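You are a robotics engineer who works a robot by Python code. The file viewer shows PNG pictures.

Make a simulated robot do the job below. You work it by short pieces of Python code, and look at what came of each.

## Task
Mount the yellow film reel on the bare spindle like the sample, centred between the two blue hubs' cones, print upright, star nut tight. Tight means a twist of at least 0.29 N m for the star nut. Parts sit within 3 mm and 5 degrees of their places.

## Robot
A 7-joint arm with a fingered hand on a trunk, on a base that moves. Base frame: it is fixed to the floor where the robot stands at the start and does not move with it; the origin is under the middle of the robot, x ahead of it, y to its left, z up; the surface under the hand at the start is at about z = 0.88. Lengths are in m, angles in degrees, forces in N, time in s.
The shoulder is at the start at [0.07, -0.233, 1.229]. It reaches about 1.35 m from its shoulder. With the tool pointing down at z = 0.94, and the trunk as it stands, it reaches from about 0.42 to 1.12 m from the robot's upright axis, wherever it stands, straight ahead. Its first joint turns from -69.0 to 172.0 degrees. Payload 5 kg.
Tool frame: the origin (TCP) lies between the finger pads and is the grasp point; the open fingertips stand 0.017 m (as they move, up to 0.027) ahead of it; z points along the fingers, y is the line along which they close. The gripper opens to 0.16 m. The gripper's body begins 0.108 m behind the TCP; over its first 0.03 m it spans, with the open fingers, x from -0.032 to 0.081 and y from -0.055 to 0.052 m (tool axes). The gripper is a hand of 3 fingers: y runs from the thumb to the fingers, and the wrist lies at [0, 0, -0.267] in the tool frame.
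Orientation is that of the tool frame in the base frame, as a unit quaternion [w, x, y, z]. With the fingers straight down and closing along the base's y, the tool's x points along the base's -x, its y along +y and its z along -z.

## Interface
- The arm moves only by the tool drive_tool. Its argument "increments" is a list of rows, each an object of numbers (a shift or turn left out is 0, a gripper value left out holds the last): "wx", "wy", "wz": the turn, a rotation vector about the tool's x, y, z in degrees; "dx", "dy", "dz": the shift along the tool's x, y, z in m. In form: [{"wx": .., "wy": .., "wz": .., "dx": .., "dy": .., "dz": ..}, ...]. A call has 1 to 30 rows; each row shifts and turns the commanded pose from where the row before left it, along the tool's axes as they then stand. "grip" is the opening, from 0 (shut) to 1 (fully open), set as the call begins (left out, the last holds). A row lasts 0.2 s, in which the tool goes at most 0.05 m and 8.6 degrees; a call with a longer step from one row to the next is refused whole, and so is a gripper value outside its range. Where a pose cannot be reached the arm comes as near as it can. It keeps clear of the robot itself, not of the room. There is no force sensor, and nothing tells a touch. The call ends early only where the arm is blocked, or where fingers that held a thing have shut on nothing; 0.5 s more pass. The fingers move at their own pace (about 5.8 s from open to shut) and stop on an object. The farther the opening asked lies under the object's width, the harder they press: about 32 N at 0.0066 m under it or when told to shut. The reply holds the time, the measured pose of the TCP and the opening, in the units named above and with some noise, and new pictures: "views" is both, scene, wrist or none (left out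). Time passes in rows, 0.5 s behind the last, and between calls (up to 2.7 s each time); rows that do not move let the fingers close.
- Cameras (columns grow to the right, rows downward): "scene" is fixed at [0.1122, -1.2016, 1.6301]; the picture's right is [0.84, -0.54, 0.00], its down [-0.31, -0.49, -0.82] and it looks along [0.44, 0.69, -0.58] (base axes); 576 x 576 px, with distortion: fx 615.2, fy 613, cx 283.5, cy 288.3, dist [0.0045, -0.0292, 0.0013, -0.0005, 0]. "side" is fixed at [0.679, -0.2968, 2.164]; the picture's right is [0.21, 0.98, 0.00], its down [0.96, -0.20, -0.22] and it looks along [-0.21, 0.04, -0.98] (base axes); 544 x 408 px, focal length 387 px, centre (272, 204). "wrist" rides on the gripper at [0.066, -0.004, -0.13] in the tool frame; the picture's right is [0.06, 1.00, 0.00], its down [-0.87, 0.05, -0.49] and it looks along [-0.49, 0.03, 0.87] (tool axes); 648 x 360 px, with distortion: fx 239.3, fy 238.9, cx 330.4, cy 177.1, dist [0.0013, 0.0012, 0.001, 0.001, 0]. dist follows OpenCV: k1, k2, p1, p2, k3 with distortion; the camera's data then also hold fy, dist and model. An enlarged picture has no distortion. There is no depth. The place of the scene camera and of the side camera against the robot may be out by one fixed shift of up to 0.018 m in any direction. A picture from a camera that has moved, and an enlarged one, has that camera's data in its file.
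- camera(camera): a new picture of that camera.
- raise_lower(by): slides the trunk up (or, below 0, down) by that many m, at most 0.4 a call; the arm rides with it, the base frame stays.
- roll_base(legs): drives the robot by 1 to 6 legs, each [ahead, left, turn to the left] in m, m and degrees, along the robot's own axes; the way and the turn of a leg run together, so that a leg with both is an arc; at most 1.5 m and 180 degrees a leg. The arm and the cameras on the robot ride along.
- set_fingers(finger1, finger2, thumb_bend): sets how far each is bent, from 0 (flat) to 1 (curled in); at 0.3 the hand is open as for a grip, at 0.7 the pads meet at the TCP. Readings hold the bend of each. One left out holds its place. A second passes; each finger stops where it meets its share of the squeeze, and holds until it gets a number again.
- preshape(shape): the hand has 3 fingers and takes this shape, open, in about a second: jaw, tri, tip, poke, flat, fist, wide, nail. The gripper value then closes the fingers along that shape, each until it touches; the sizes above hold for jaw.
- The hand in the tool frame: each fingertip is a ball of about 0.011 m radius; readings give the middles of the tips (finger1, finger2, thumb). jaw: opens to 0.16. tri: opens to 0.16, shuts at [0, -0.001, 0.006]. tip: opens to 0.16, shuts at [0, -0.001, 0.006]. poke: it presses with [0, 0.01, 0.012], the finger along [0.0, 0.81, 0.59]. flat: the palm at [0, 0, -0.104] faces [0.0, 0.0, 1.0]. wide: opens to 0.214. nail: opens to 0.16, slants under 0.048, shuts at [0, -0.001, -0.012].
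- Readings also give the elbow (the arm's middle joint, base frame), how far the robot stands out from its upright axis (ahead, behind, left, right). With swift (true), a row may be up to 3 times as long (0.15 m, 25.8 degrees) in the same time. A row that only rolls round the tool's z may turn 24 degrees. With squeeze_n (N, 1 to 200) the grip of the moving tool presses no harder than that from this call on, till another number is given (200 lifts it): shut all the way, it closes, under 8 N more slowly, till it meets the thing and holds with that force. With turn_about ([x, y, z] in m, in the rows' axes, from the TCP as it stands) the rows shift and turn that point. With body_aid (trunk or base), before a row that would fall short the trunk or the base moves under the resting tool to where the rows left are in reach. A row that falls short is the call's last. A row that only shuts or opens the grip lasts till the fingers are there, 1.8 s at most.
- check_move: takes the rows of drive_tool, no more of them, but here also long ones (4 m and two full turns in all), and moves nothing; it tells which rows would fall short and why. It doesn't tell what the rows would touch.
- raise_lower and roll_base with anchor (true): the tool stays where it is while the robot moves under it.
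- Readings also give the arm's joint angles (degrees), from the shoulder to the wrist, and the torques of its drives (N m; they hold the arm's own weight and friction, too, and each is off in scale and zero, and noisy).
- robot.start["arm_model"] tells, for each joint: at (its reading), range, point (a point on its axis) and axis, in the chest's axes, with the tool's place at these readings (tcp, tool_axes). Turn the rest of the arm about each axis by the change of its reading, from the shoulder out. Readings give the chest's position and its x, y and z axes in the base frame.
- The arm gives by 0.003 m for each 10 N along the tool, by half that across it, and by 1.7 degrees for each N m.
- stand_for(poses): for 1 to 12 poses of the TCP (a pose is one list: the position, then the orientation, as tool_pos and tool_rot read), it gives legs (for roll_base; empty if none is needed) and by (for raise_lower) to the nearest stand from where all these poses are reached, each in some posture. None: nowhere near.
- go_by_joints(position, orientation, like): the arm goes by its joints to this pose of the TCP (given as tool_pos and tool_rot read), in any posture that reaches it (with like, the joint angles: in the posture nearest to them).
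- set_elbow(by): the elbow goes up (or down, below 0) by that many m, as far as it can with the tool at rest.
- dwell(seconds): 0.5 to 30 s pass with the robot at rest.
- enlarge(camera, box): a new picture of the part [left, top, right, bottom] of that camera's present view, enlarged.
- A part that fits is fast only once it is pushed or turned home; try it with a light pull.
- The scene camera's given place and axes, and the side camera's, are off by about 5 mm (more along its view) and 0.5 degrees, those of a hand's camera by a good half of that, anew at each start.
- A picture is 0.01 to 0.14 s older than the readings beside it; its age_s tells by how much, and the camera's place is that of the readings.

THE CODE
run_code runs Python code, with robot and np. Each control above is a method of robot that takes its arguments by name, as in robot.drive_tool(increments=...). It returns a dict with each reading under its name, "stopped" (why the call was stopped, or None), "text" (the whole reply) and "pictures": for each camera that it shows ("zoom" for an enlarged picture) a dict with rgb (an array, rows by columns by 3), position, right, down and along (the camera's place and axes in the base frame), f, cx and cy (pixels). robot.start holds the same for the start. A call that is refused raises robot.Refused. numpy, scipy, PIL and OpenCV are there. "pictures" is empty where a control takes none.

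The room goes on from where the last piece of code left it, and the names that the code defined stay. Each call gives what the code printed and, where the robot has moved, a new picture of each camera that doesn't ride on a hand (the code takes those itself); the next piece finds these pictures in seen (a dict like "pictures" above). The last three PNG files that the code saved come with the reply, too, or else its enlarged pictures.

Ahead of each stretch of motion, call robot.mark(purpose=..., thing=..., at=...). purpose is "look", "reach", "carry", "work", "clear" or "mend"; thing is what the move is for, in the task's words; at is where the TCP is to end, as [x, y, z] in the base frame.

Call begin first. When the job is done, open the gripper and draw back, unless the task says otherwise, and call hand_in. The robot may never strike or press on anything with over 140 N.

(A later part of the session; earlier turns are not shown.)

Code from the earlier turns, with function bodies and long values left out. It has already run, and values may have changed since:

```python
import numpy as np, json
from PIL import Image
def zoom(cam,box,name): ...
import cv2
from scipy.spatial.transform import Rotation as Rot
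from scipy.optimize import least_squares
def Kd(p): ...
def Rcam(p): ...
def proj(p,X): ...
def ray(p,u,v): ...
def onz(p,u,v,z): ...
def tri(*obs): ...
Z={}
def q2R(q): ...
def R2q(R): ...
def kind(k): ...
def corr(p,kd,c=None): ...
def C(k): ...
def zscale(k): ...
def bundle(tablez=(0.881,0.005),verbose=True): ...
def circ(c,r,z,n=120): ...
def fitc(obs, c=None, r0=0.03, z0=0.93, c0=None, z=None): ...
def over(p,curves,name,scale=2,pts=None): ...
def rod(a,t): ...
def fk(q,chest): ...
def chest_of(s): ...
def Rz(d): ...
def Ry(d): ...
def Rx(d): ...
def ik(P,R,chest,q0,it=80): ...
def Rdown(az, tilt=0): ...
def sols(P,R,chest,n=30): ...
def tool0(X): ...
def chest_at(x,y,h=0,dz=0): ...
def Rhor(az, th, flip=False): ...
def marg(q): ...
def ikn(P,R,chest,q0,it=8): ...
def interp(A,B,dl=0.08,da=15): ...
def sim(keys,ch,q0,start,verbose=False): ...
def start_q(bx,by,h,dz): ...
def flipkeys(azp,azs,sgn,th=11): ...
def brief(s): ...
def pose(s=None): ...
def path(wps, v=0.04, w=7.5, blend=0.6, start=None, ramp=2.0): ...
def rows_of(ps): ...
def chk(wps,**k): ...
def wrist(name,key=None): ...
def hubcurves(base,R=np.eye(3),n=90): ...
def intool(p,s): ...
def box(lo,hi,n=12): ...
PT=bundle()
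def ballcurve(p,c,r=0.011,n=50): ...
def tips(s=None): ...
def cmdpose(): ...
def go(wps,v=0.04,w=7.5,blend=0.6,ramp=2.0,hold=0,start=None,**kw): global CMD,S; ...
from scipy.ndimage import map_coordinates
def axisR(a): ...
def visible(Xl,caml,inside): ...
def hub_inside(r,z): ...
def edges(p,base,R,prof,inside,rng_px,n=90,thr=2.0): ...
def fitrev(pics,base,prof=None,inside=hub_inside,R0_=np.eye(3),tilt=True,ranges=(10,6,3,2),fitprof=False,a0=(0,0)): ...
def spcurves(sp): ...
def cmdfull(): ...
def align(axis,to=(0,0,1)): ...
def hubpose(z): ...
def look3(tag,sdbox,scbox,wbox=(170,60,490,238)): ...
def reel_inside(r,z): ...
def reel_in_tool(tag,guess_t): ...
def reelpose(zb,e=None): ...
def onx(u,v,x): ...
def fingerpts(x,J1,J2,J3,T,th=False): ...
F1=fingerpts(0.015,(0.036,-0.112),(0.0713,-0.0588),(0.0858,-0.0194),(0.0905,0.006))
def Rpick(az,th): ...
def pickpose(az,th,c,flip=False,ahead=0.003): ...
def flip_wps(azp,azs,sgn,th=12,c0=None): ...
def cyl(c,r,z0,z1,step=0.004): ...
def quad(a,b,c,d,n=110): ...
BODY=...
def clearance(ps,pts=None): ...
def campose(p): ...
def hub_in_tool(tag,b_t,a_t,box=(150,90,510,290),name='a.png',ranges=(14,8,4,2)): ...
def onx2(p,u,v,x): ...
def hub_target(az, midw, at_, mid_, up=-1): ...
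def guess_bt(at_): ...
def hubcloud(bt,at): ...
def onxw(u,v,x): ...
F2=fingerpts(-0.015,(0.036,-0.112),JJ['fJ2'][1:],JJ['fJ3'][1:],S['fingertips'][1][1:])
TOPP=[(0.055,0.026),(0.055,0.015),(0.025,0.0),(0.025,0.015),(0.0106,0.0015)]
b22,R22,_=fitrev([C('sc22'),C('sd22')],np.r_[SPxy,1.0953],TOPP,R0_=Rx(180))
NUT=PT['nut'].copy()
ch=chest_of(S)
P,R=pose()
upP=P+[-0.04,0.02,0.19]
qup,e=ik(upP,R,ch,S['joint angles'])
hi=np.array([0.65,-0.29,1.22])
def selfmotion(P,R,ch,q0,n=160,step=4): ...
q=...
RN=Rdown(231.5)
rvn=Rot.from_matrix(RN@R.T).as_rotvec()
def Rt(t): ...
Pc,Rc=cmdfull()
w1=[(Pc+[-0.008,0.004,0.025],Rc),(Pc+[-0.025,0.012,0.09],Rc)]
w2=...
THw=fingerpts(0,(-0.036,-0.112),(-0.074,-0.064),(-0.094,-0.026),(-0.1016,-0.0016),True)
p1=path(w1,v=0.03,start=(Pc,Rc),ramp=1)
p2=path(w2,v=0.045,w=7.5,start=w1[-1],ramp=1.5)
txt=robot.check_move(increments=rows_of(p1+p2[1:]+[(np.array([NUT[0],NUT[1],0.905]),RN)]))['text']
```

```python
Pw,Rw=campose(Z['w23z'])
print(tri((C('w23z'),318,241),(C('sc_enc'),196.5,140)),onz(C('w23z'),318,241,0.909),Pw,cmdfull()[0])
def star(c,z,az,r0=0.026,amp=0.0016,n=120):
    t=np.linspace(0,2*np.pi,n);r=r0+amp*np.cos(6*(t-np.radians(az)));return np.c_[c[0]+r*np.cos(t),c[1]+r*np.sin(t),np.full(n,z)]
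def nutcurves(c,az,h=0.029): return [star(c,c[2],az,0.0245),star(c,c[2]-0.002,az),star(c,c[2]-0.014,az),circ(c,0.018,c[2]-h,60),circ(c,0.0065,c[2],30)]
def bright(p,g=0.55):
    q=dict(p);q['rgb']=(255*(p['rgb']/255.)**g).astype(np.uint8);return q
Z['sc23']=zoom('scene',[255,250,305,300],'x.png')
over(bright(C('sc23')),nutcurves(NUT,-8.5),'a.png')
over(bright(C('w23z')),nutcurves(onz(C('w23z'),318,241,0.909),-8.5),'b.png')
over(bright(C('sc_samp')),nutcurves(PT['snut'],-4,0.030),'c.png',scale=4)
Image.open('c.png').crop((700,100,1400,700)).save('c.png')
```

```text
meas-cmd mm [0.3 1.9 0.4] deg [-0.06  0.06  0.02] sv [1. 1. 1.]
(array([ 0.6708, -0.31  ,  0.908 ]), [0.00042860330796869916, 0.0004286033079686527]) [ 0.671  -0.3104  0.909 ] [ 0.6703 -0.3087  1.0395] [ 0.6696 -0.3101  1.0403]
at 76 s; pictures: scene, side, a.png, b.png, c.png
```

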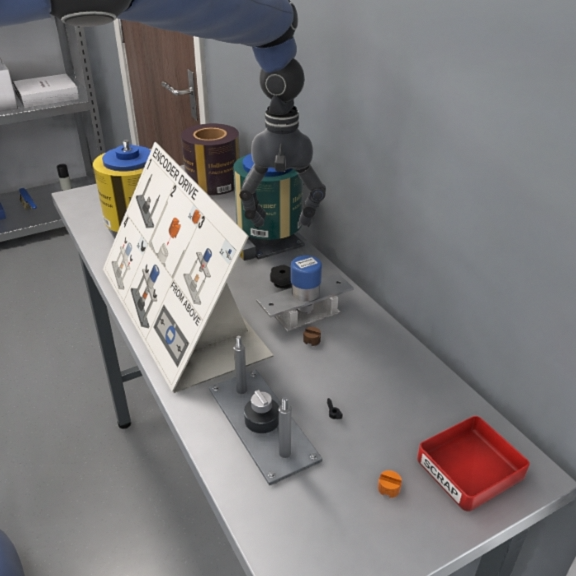

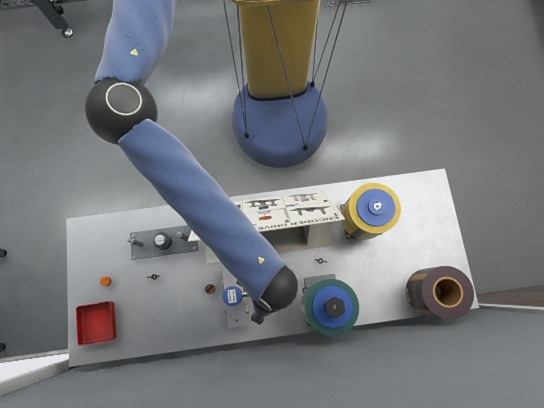

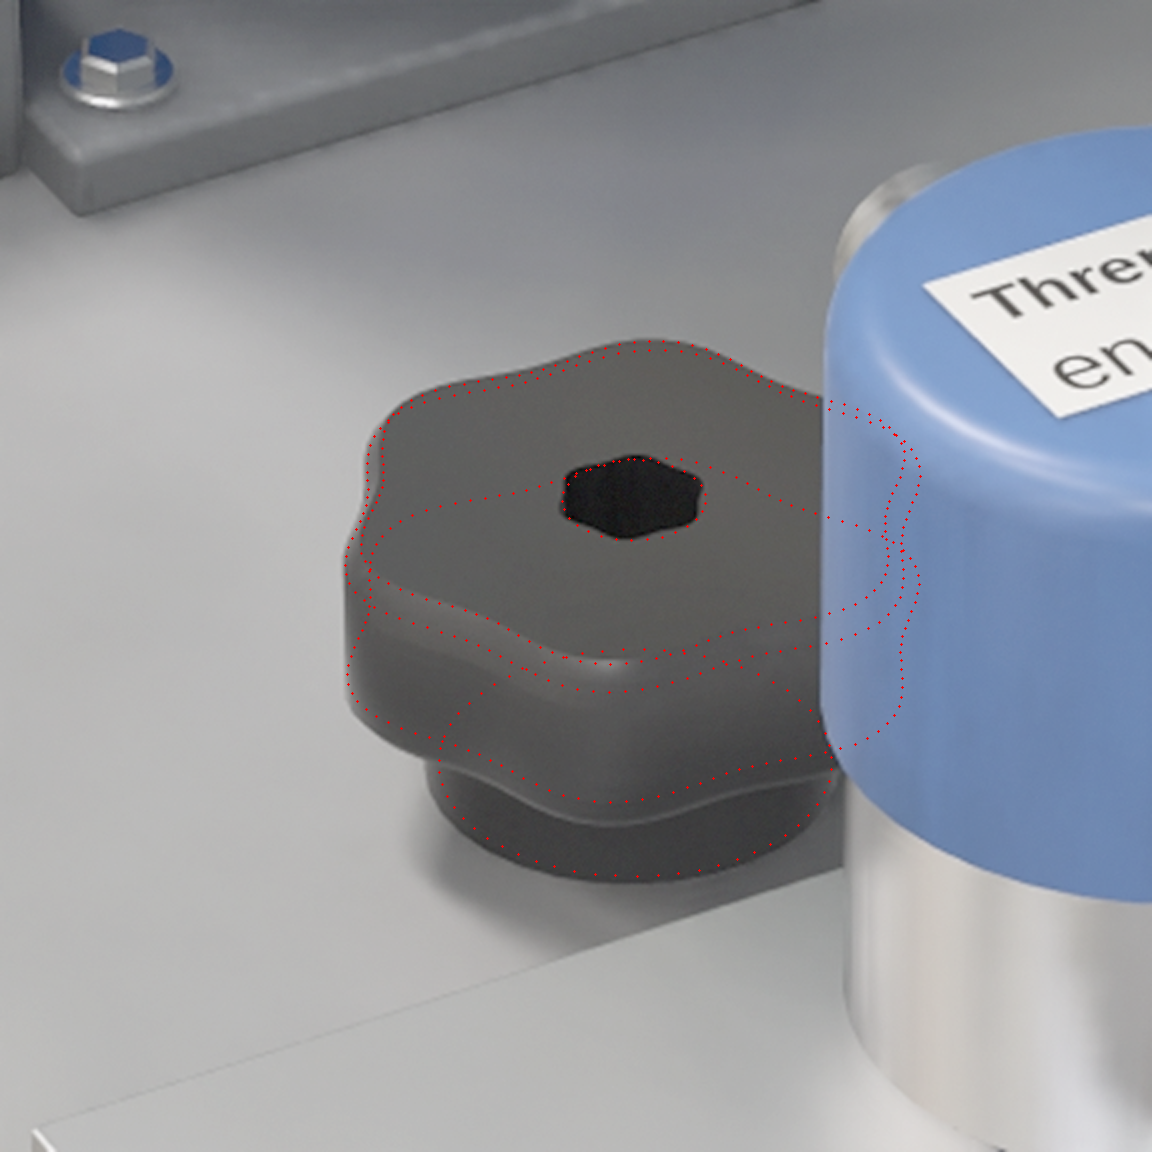

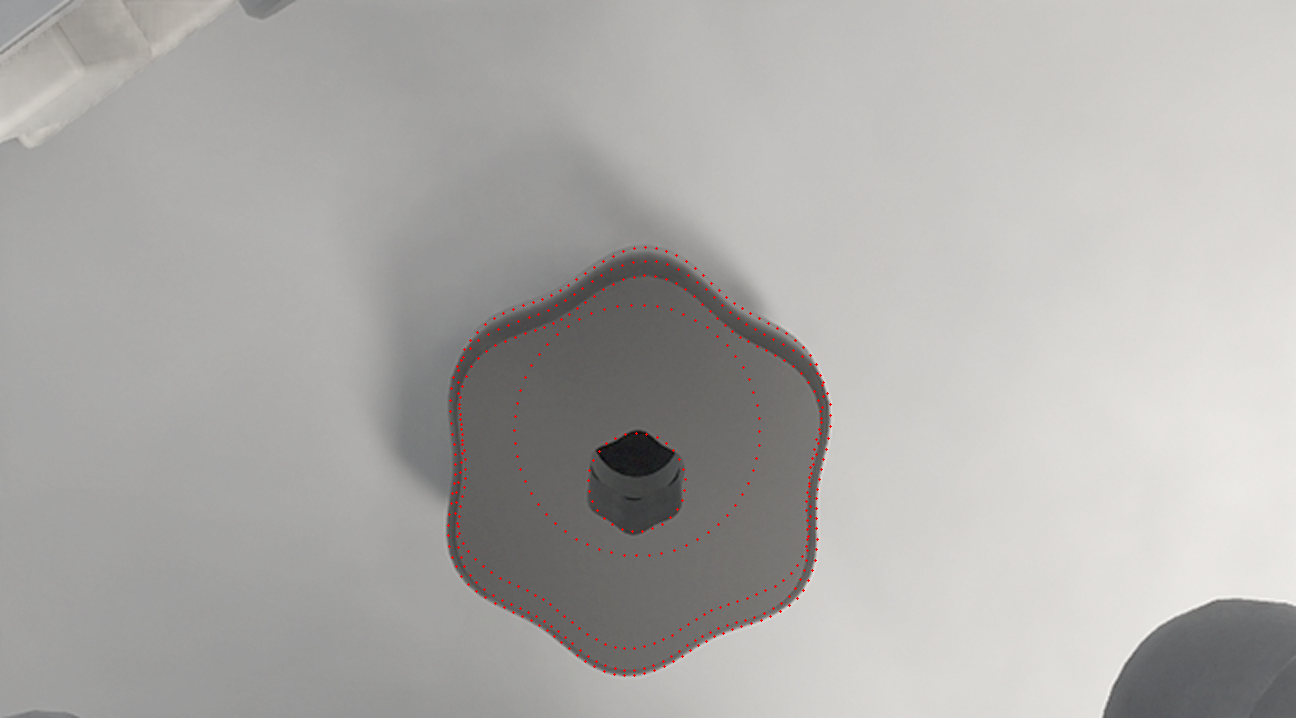

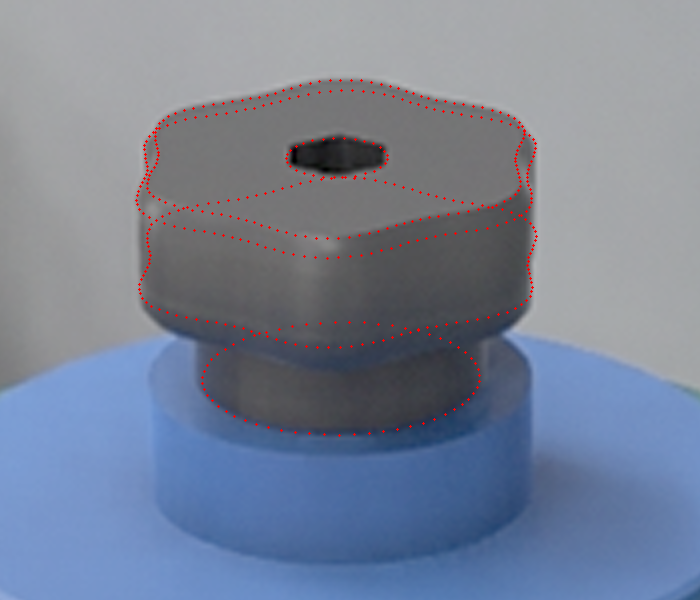

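```python
nt=np.array([0.6708,-0.3101,0.9058])+RN@[0,0.0005,0]
go([(nt,RN)],v=0.028,ramp=2,start=(Pw+[0,-0.0005,0.0004],Rw))
Z['w24z']=zoom('wrist',[210,90,450,223],'a.png');Pw,Rw=campose(Z['w24z']);print(Pw-nt)
over(bright(C('w24z')),nutcurves([0.6708,-0.3101,0.9085],-8.5),'a.png')
```

```text
7 rows; err mm [ 0.4 -0.7 -0.9] deg [-0.05  0.1   0.04]
{'stopped': None, 'time_s': 78.1, 'tool_pos': [0.6708, -0.3105, 0.9049], 'tool_rot': [-0.001, -0.435, 0.901, 0.0], 'gripper_width': 0.067, 'bend': [0.53, 0.54, 0.53], 'fingertips': [[0.0152, 0.044, 0.0058], [-0.0157, 0.044, 0.0069], [0.0, -0.046, 0.0044]], 'joint angles': [84.3, 14.9, -117.7, 53.0, -62.8, 12.1, -14.2], 'joint torques': [58.37, 0.38, 13.84, -7.74, 0.03, 0.13, -0.22], 'elbow': [0.3058, -0.4571, 1.451], 'robot x, y, heading': [-0.2766, -0.0614, -5.1]}
[-0.0012  0.0004 -0.0015]
at 78 s; pictures: scene, side, a.png
```

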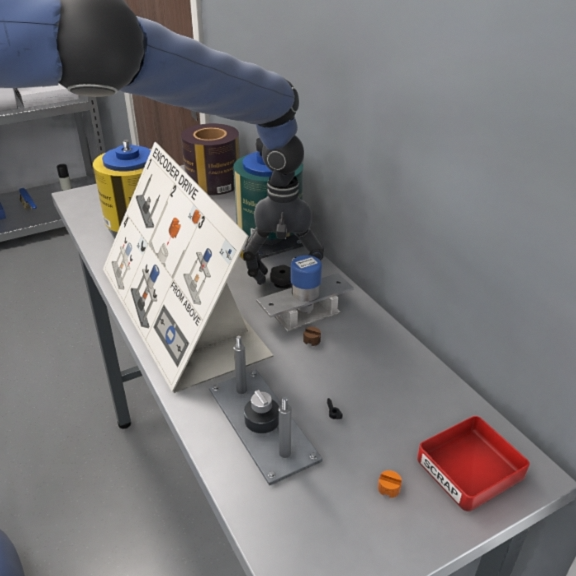

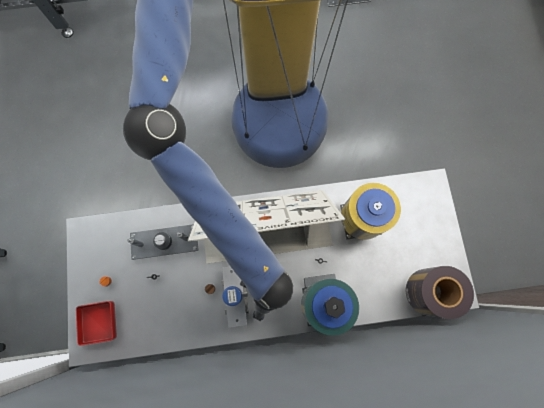

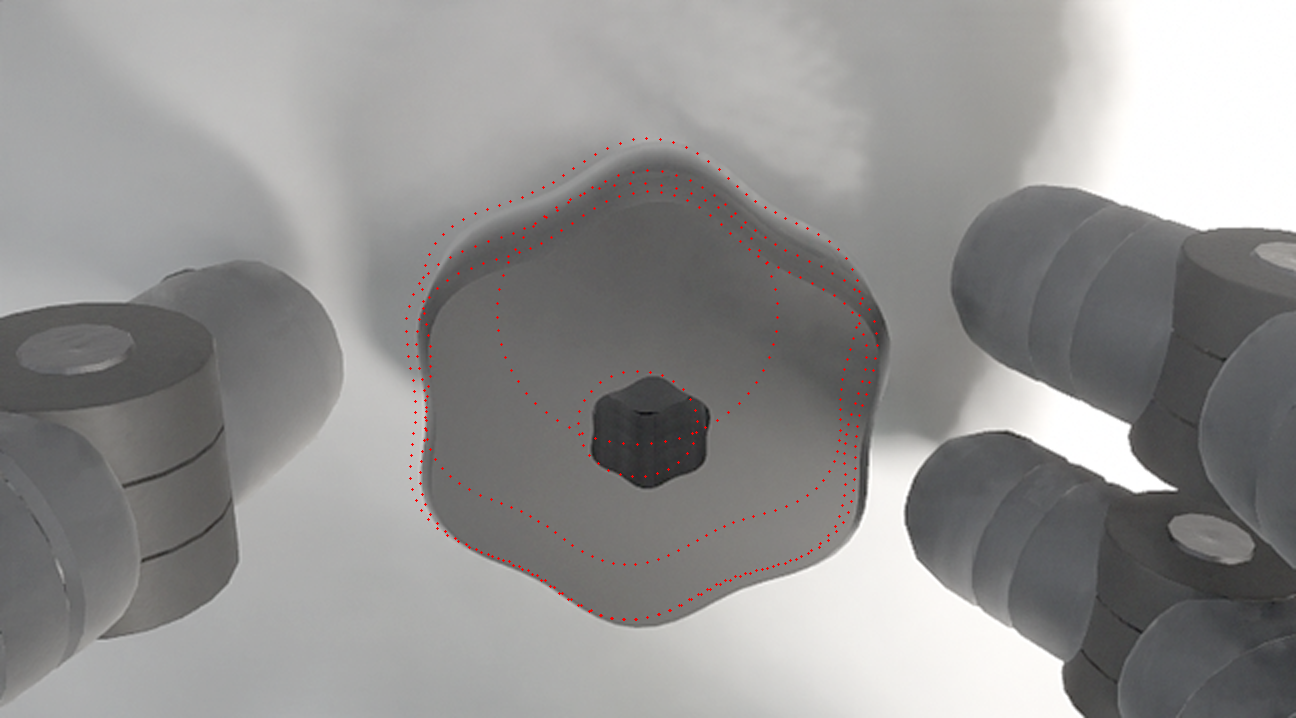

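```python
S=robot.drive_tool(increments=[{'dz':0.0}],grip=0.0,squeeze_n=20);brief(S)
SPxy=np.array([0.4946,0.0386])
P,R=pose()
AZ0=410
wpN=[(P+[0,0,0.15],RN),([0.635,-0.22,1.19],Rdown(275)),([0.56,-0.06,1.225],Rdown(345)),([SPxy[0]+0.004,SPxy[1]-0.006,1.195],Rdown(AZ0-8)),([SPxy[0],SPxy[1],1.153],Rdown(AZ0))]
THn=fingerpts(0,(-0.036,-0.112),(-0.070,-0.06),(-0.048,-0.019),(-0.035,0.005),True)
F1n=fingerpts(0.015,(0.036,-0.112),(0.064,-0.054),(0.05,-0.014),(0.034,0.006))
NUTC=np.vstack([circ([0,0],0.0276,-0.003,30),circ([0,0],0.0276,0.012,30),circ([0,0],0.019,0.026,30)])
HN=np.vstack([THn[::8],F1n[::8],F1n[::8]-[0.03,0,0],BODY,NUTC])
ps=path(wpN,v=0.04,w=8.4);clearance(ps,HN);print(len(ps))
txt=robot.check_move(increments=rows_of(ps[::2]+[ps[-1]])+[{'wz':80.}]*4)['text'];print(txt)
Z['w25z']=zoom('wrist',[210,90,450,223],'a.png')
```

```text
{'stopped': None, 'time_s': 79.9, 'tool_pos': [0.671, -0.3104, 0.9051], 'tool_rot': [-0.001, -0.435, 0.901, -0.001], 'gripper_width': 0.0413, 'bend': [0.6, 0.59, 0.6], 'fingertips': [[0.0147, 0.0309, 0.0063], [-0.0159, 0.0317, 0.0065], [0.0002, -0.0309, 0.005]], 'joint angles': [84.3, 14.9, -117.7, 53.1, -62.8, 12.0, -14.2], 'joint torques': [57.85, 0.03, 12.48, -7.23, -0.18, 0.21, -0.35], 'elbow': [0.3035, -0.457, 1.4548], 'robot x, y, heading': [-0.2766, -0.0614, -5.1]}
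{'sample': (0.0504, [0.66, -0.27, 1.11]), 'encoder': (0.019, [0.67, -0.31, 0.91]), 'table': (-0.001, [0.67, -0.31, 0.91]), 'card': (0.0506, [0.54, -0.03, 1.22]), 'spindle': (0.0155, [0.49, 0.04, 1.15]), 'tophub': (0.0312, [0.49, 0.04, 1.15]), 'reel': (0.0577, [0.49, 0.04, 1.15])}
29
every row is in reach
fingertips at the last pose, as now bent (base frame): [[0.525, 0.053, 1.149], [0.526, 0.023, 1.149], [0.463, 0.039, 1.149]]
at 80 s; pictures: scene, side, a.png
```

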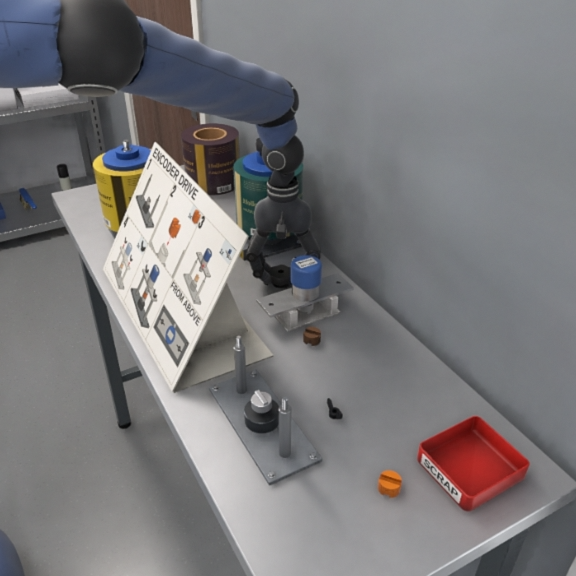

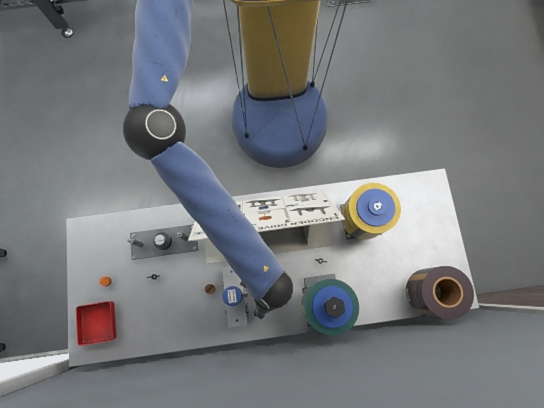

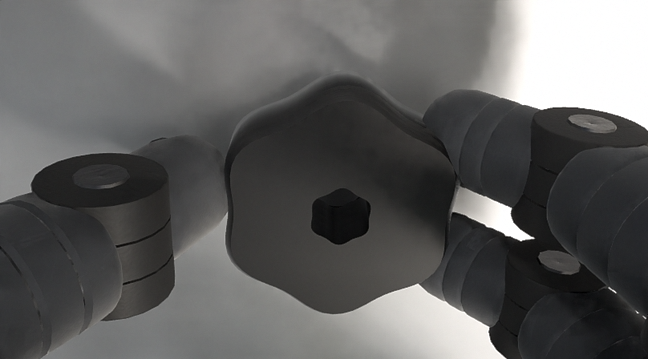

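```python
robot.mark(purpose='carry',thing='star nut',at=[float(SPxy[0]),float(SPxy[1]),1.135])
go(wpN,v=0.04,w=8.4,start=cmdfull(),hold=2)
Z['w26z']=zoom('wrist',[210,70,450,203],'x.png');Z['sc26']=zoom('scene',[80,90,170,180],'x.png');Z['sd26']=zoom('side',[340,170,420,230],'x.png')
for k,n in (('w26z','a.png'),('sc26','b.png'),('sd26','c.png')): over(bright(C(k),0.65),[],n)
```

```text
meas-cmd mm [ 1.5  0.5 -1.3] deg [-0.12  0.1   0.23] sv [1.001 1.    0.998]
30 rows; err mm [ 0.4  1.  -0.6] deg [ 0.16  0.2  -0.1 ]
{'stopped': None, 'time_s': 86.0, 'tool_pos': [0.495, 0.0396, 1.1524], 'tool_rot': [-0.002, 0.907, 0.422, -0.001], 'gripper_width': 0.0411, 'bend': [0.6, 0.59, 0.6], 'fingertips': [[0.0147, 0.0309, 0.0063], [-0.0159, 0.0317, 0.0065], [0.0002, -0.0309, 0.005]], 'joint angles': [114.4, -3.1, -127.5, 89.5, -51.2, 24.5, -141.9], 'joint torques': [48.18, 7.63, 15.22, -10.18, -0.26, 0.0, -0.27], 'elbow': [0.2936, -0.286, 1.7335], 'robot x, y, heading': [-0.2766, -0.0614, -5.1]}
at 86 s; pictures: scene, side, a.png, b.png, c.png
```

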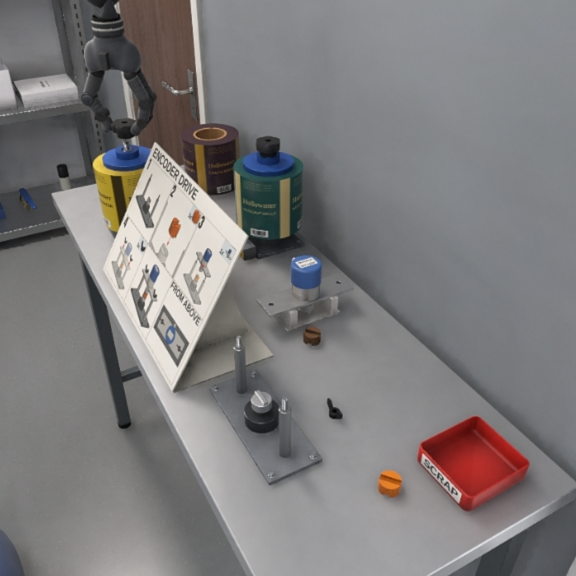

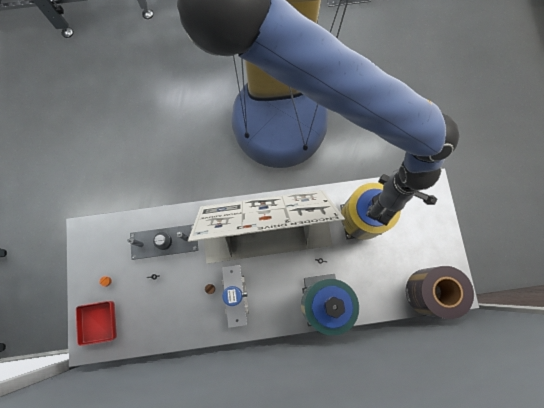

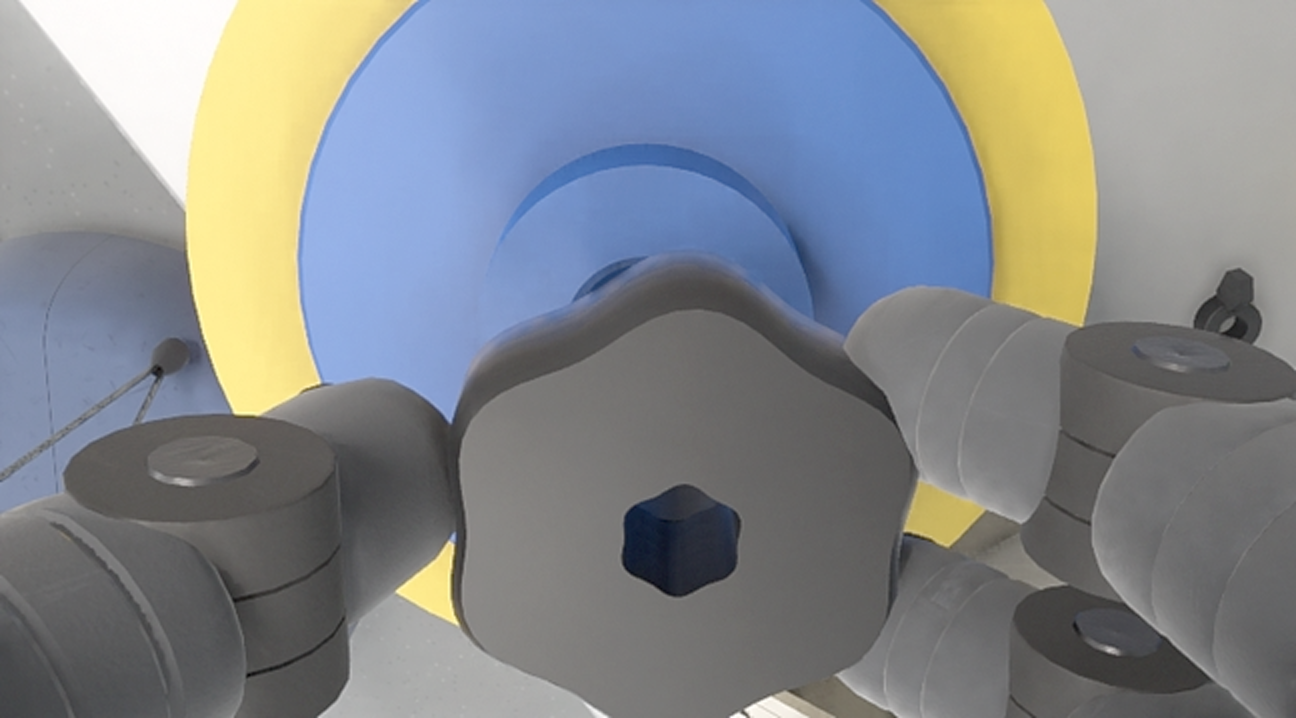

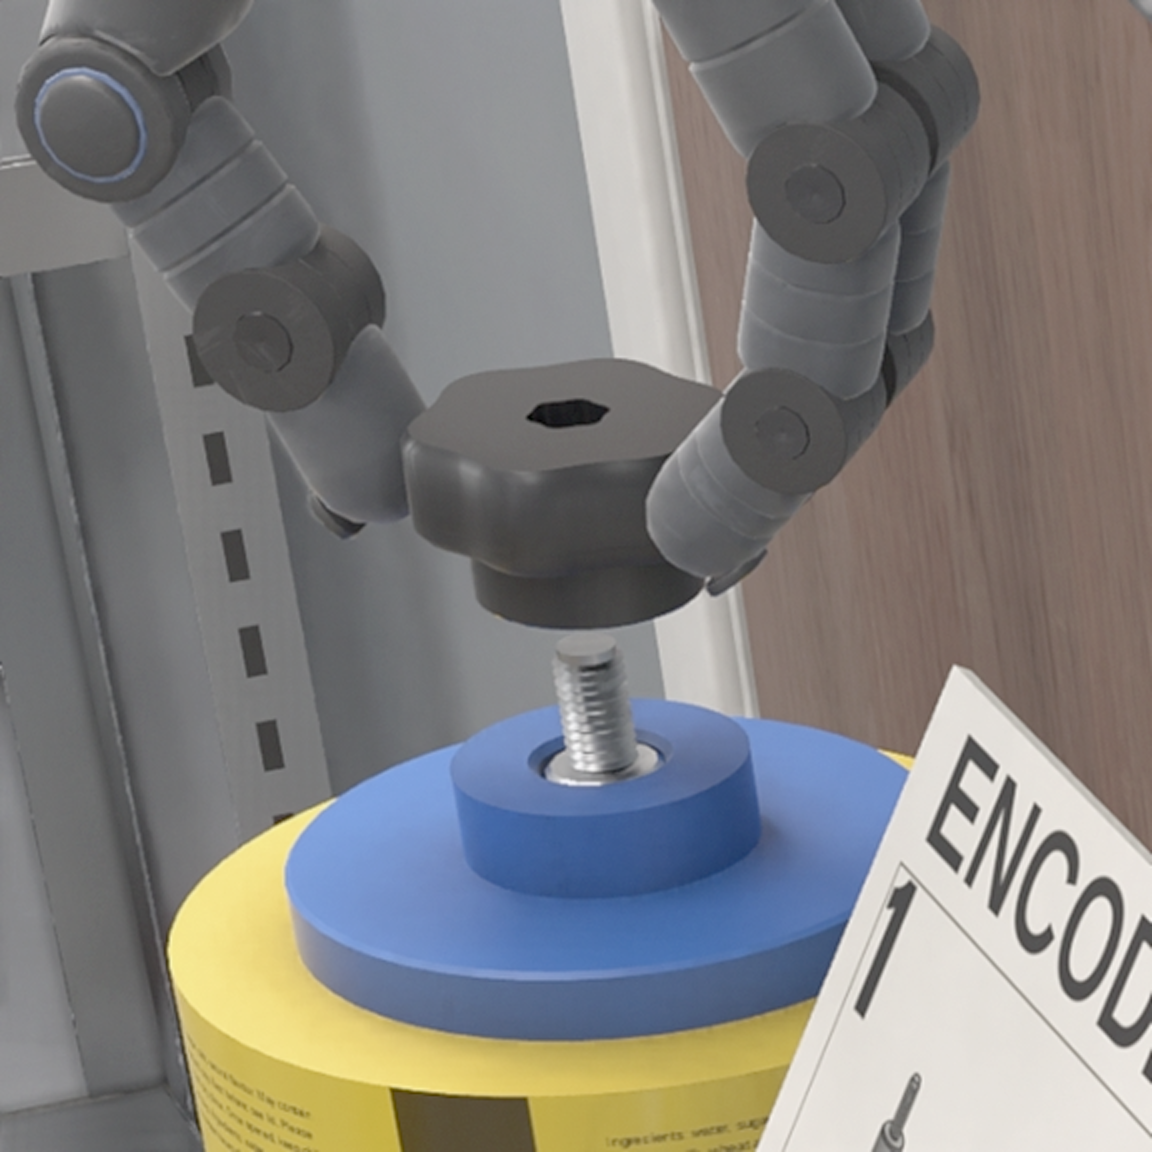

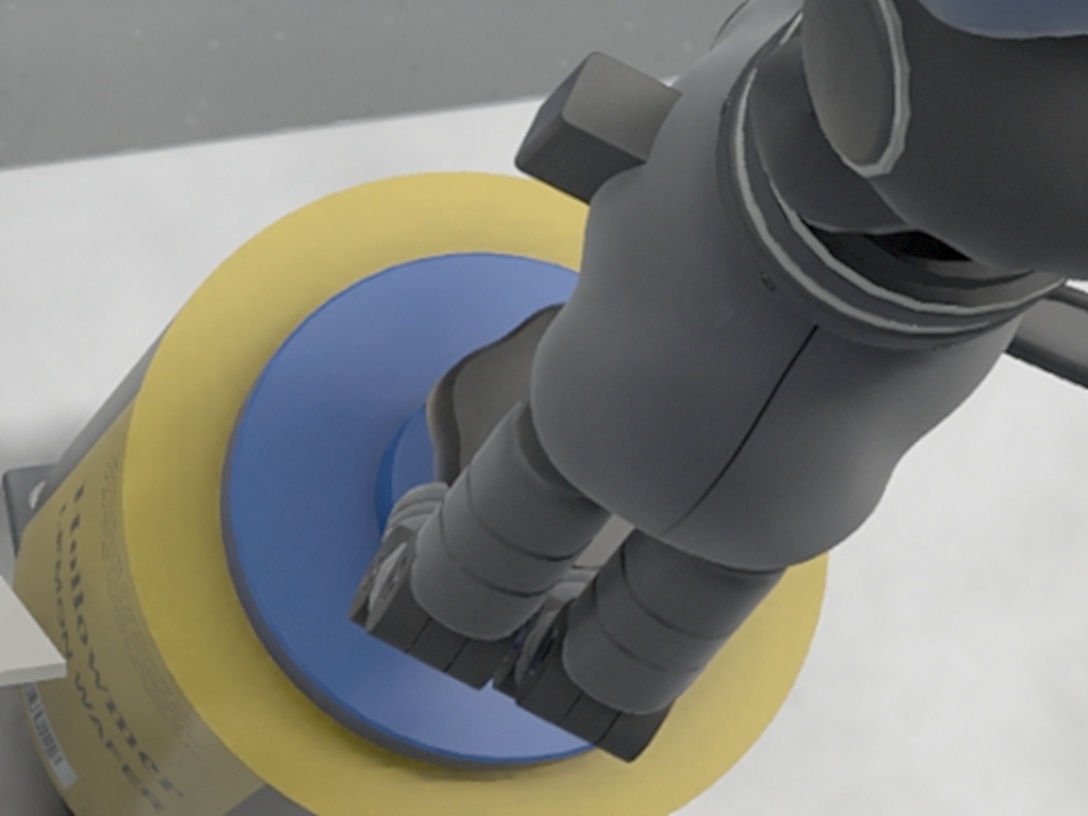

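```python
Z['w26b']=zoom('wrist',[180,10,480,177],'x.png')
hw,_,_=fitrev([C('w26b')],b22,TOPP,R0_=Rx(180),tilt=False,ranges=(8,4,2))
hf,_,_=fitrev([C('sc26'),C('sd26')],b22,TOPP,R0_=Rx(180),tilt=False,ranges=(5,3,2))
Pw,Rw=campose(Z['w26z']);print(Pw,campose(Z['w26b'])[0])
wc=C('w26z');wc['position']=wc['position']+(hf-hw)
nT,e=tri((wc,340.3,269.8),(C('sc26'),283.8,205.8));print('nut top',nT,e)
nT2,e=tri((C('w26z'),340.3,269.8),(C('sc26'),283.8,205.8));print('nut top raw',nT2,e,'in tool',Rw.T@(nT2-Pw))
print('spindle top in scene',proj(C('sc26'),np.r_[SPxy,1.1157])*2)
# star outline fit in the wrist picture: place, tilt, turn
def fitnut(pics,c,az,tilt=True,ranges=(6,3,2)):
    x=np.r_[c,0,0,np.radians(az)];t=np.linspace(0,2*np.pi,150,endpoint=False)
    def pts(x,t,r0=0.0245):
        r=r0+0.0016*np.cos(6*t);return np.c_[r*np.cos(t+x[5]),r*np.sin(t+x[5]),0*t]@axisR(x[3:5]).T+x[:3]
    for rp in ranges:
        E=[]
        for p in pics:
            im=cv2.GaussianBlur(bright(p)['rgb'].astype(np.float32).mean(2),(0,0),0.8);H,Wd=im.shape
            uv=proj(p,pts(x,t));tg=proj(p,pts(x,t+.01))-uv;tg/=np.linalg.norm(tg,axis=1)[:,None];nr=np.c_[tg[:,1],-tg[:,0]];s=np.arange(-rp-1,rp+1.01,.25);o=[]
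            for i in range(len(t)):
                q=uv[i]+s[:,None]*nr[i]
                if q.min()<1 or q[:,0].max()>Wd-2 or q[:,1].max()>H-2: continue
                v=map_coordinates(im,[q[:,1],q[:,0]],order=1);g=np.abs(v[4:]-v[:-4]);k=g.argmax()
                if g[k]>1.5 and 0<k<len(g)-1:o.append((t[i],*(uv[i]+s[k+2]*nr[i]),*nr[i]))
            E.append(np.array(o))
        f=lambda y:np.concatenate([((proj(p,pts(y,e[:,0]))-e[:,1:3])*e[:,3:5]).sum(1) for p,e in zip(pics,E)]+([] if tilt else [y[3:5]*3e3]*100))
        x=least_squares(f,x,loss='cauchy',x_scale=0.01).x
    return x
over(bright(C('sc26')),nutcurves(nT,50)+spcurves(np.r_[SPxy,1.1157])+hubcurves(hf,Rx(180))[-2:],'b.png')
over(bright(wc),nutcurves(nT,50)+hubcurves(hf,Rx(180))[-2:],'a.png')
over(bright(C('sd26')),nutcurves(nT,50),'c.png')
Pc,Rc=cmdfull();print(Pc)
```

```text
base [0.4964 0.0392 1.0957] tilt deg [-0.  0.] n [166] med 0.28
base [0.4944 0.039  1.0959] tilt deg [0. 0.] n [248, 199] med 0.49
[0.4965 0.0377 1.1516] [0.4965 0.0377 1.1516]
nut top [0.4968 0.035  1.157 ] [0.0003761904445940187, 0.00037619044459403616]
nut top raw [0.4979 0.0354 1.1567] [0.0005365752080539638, 0.00053657520805388] in tool [-0.0009  0.0026 -0.0051]
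spindle top in scene [[583.0822 645.4137]]
meas-cmd mm [-0.5  0.6 -0.9] deg [ 0.16  0.22 -0.06] sv [1.001 1.    0.999]
[0.4955 0.039  1.1533]
at 86 s; pictures: scene, side, b.png, a.png, c.png
```

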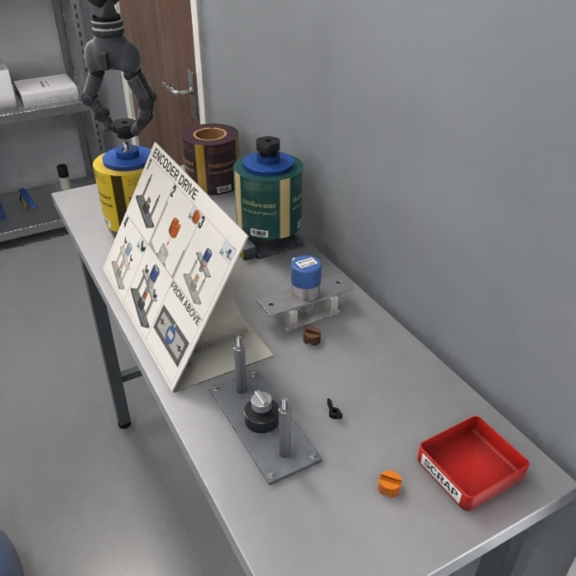

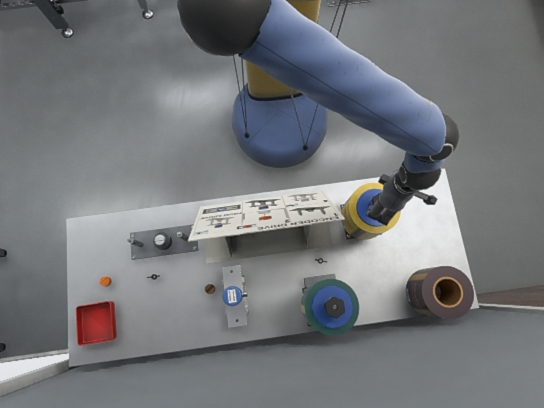

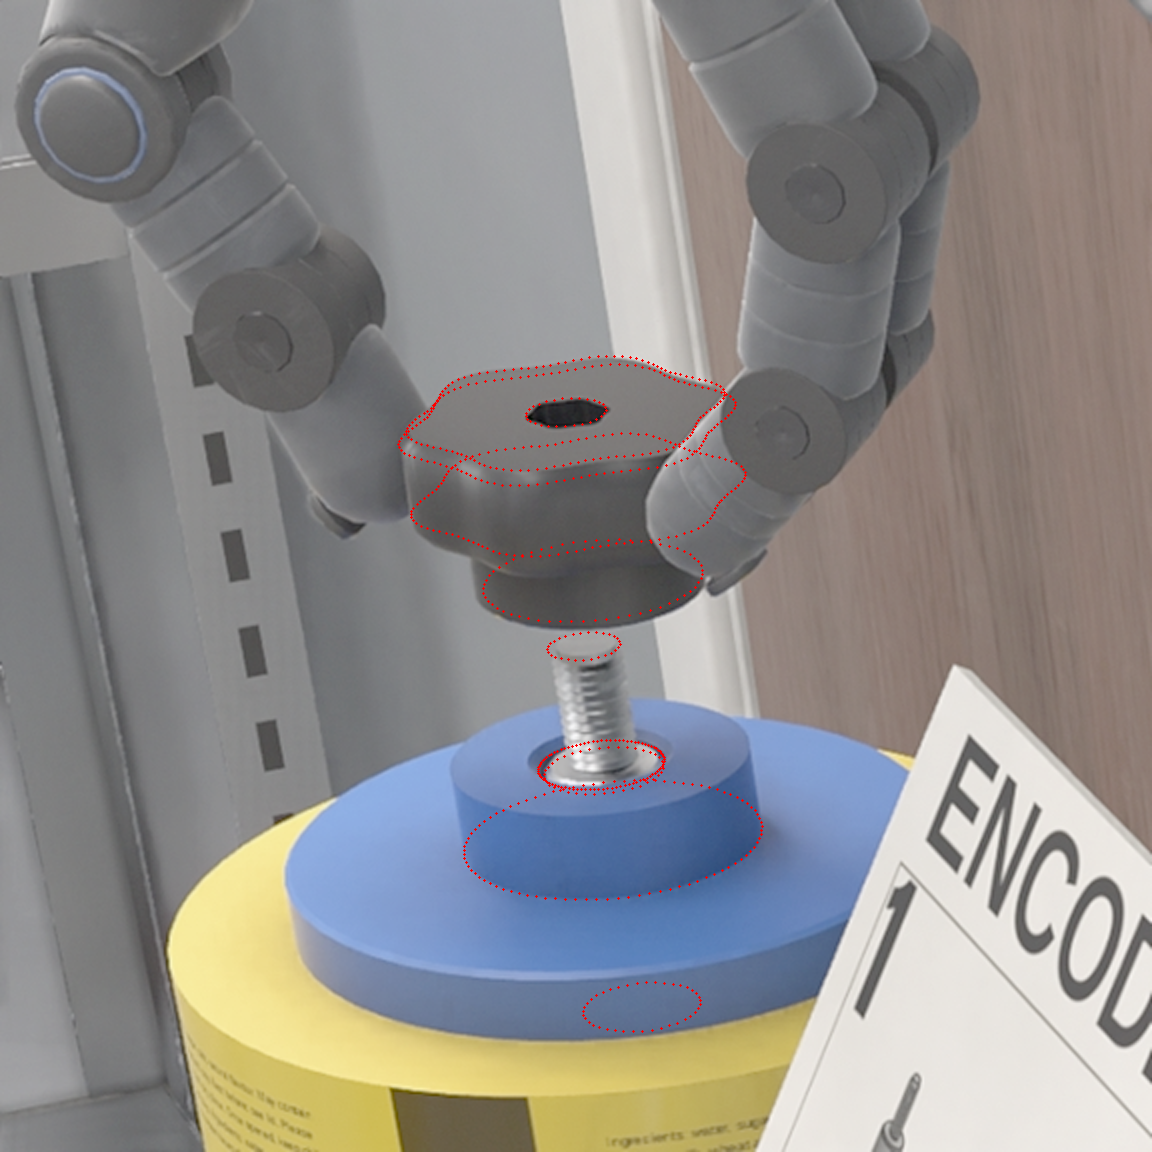

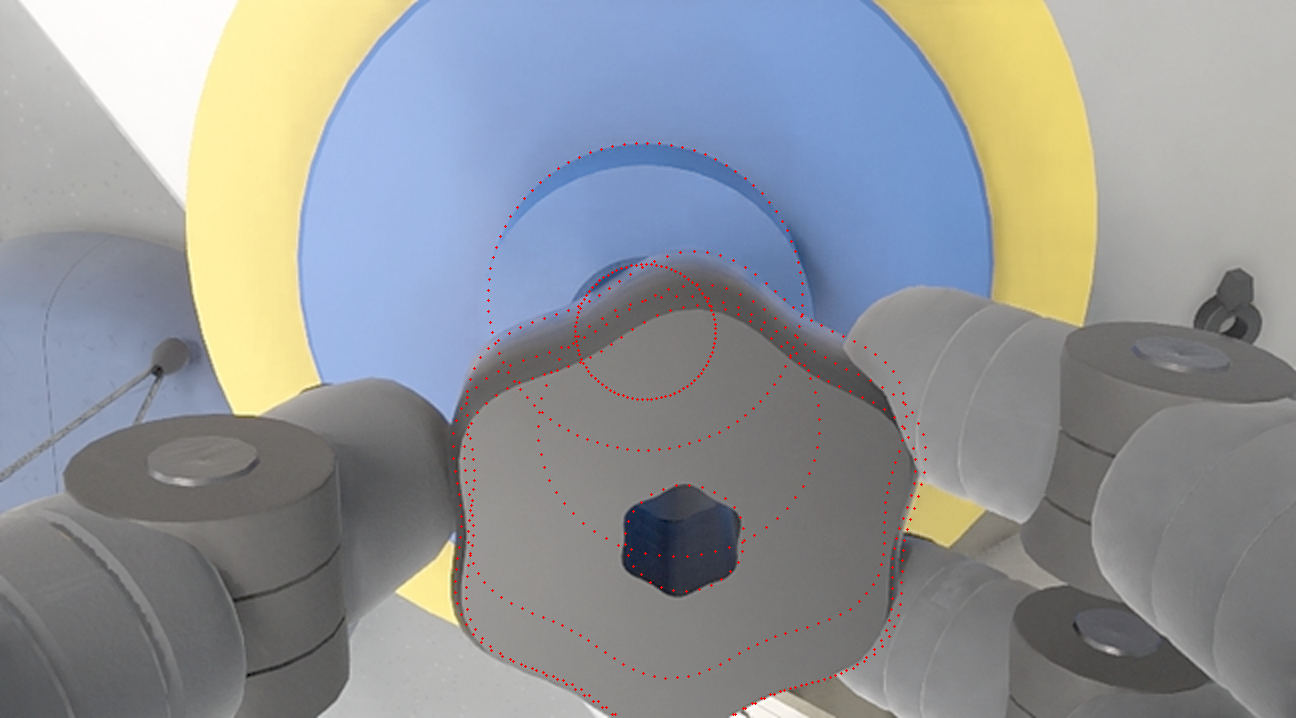

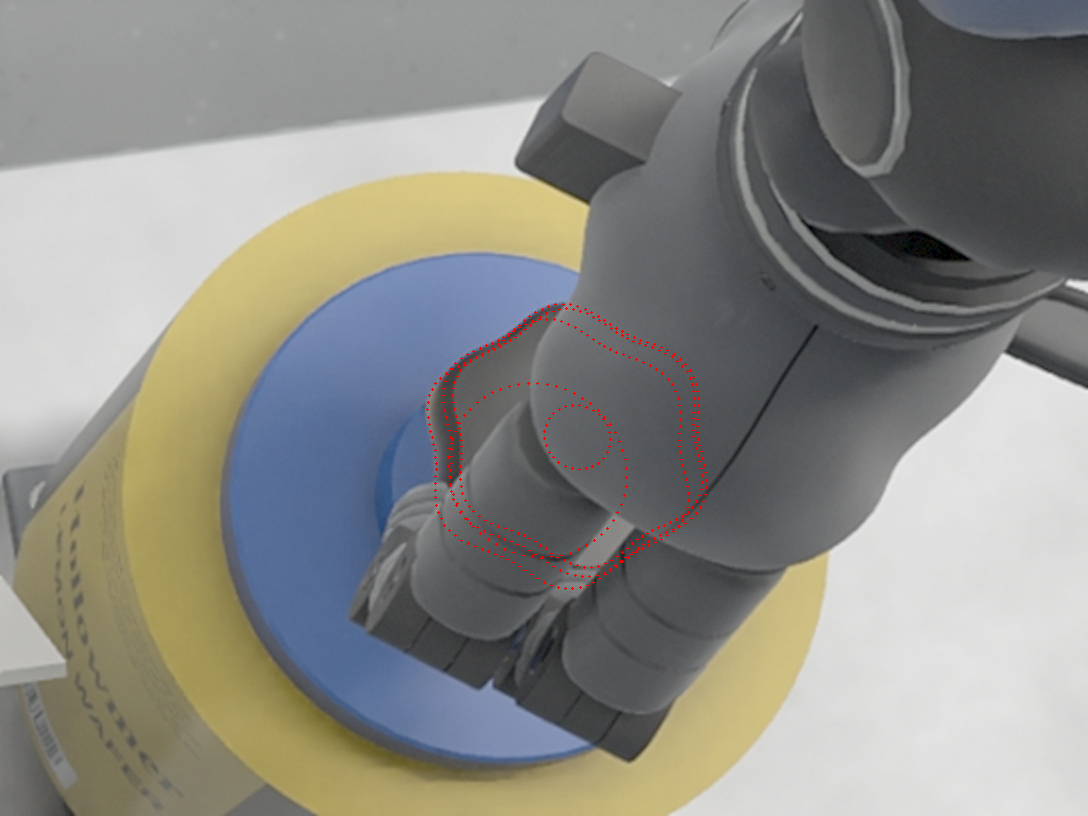

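```python
def nutlook(tag,guess,az,show=True):
    Z['w'+tag]=zoom('wrist',[165,35,495,218],'x.png');Z['sc'+tag]=zoom('scene',[85,100,170,185],'x.png');Z['sd'+tag]=zoom('side',[340,172,420,232],'x.png')
    hw,_,_=fitrev([C('w'+tag)],hf,TOPP,R0_=Rx(180),tilt=False,ranges=(8,4,2))
    Pw,Rw=campose(Z['w'+tag]);wc=C('w'+tag);wc['position']=wc['position']+(hf-hw)
    x=fitnut([wc,C('sc'+tag)],guess,az)
    print('tool',Pw,'nut top',x[:3],'tilt',np.degrees(x[3:5]),'az',np.degrees(x[5]),'in tool',Rw.T@(x[:3]-Pw-(hf-hw)))
    if show:
        cv_=nutcurves(x[:3],np.degrees(x[5]),0.030);cv_=[cv_[0],cv_[4]]
        over(bright(wc),cv_,'a.png');over(bright(C('sc'+tag)),cv_,'b.png')
    return x,Pw,Rw
x27,Pw,Rw=nutlook('27',nT,50)
```

```text
base [0.4964 0.0392 1.0957] tilt deg [-0.  0.] n [171] med 0.25
tool [0.4965 0.0377 1.1516] nut top [0.4963 0.0349 1.1568] tilt [ 0.5325 -0.5286] az 49.655488149972854 in tool [-0.0008  0.0031 -0.005 ]
at 86 s; pictures: x.png, a.png, b.png
```

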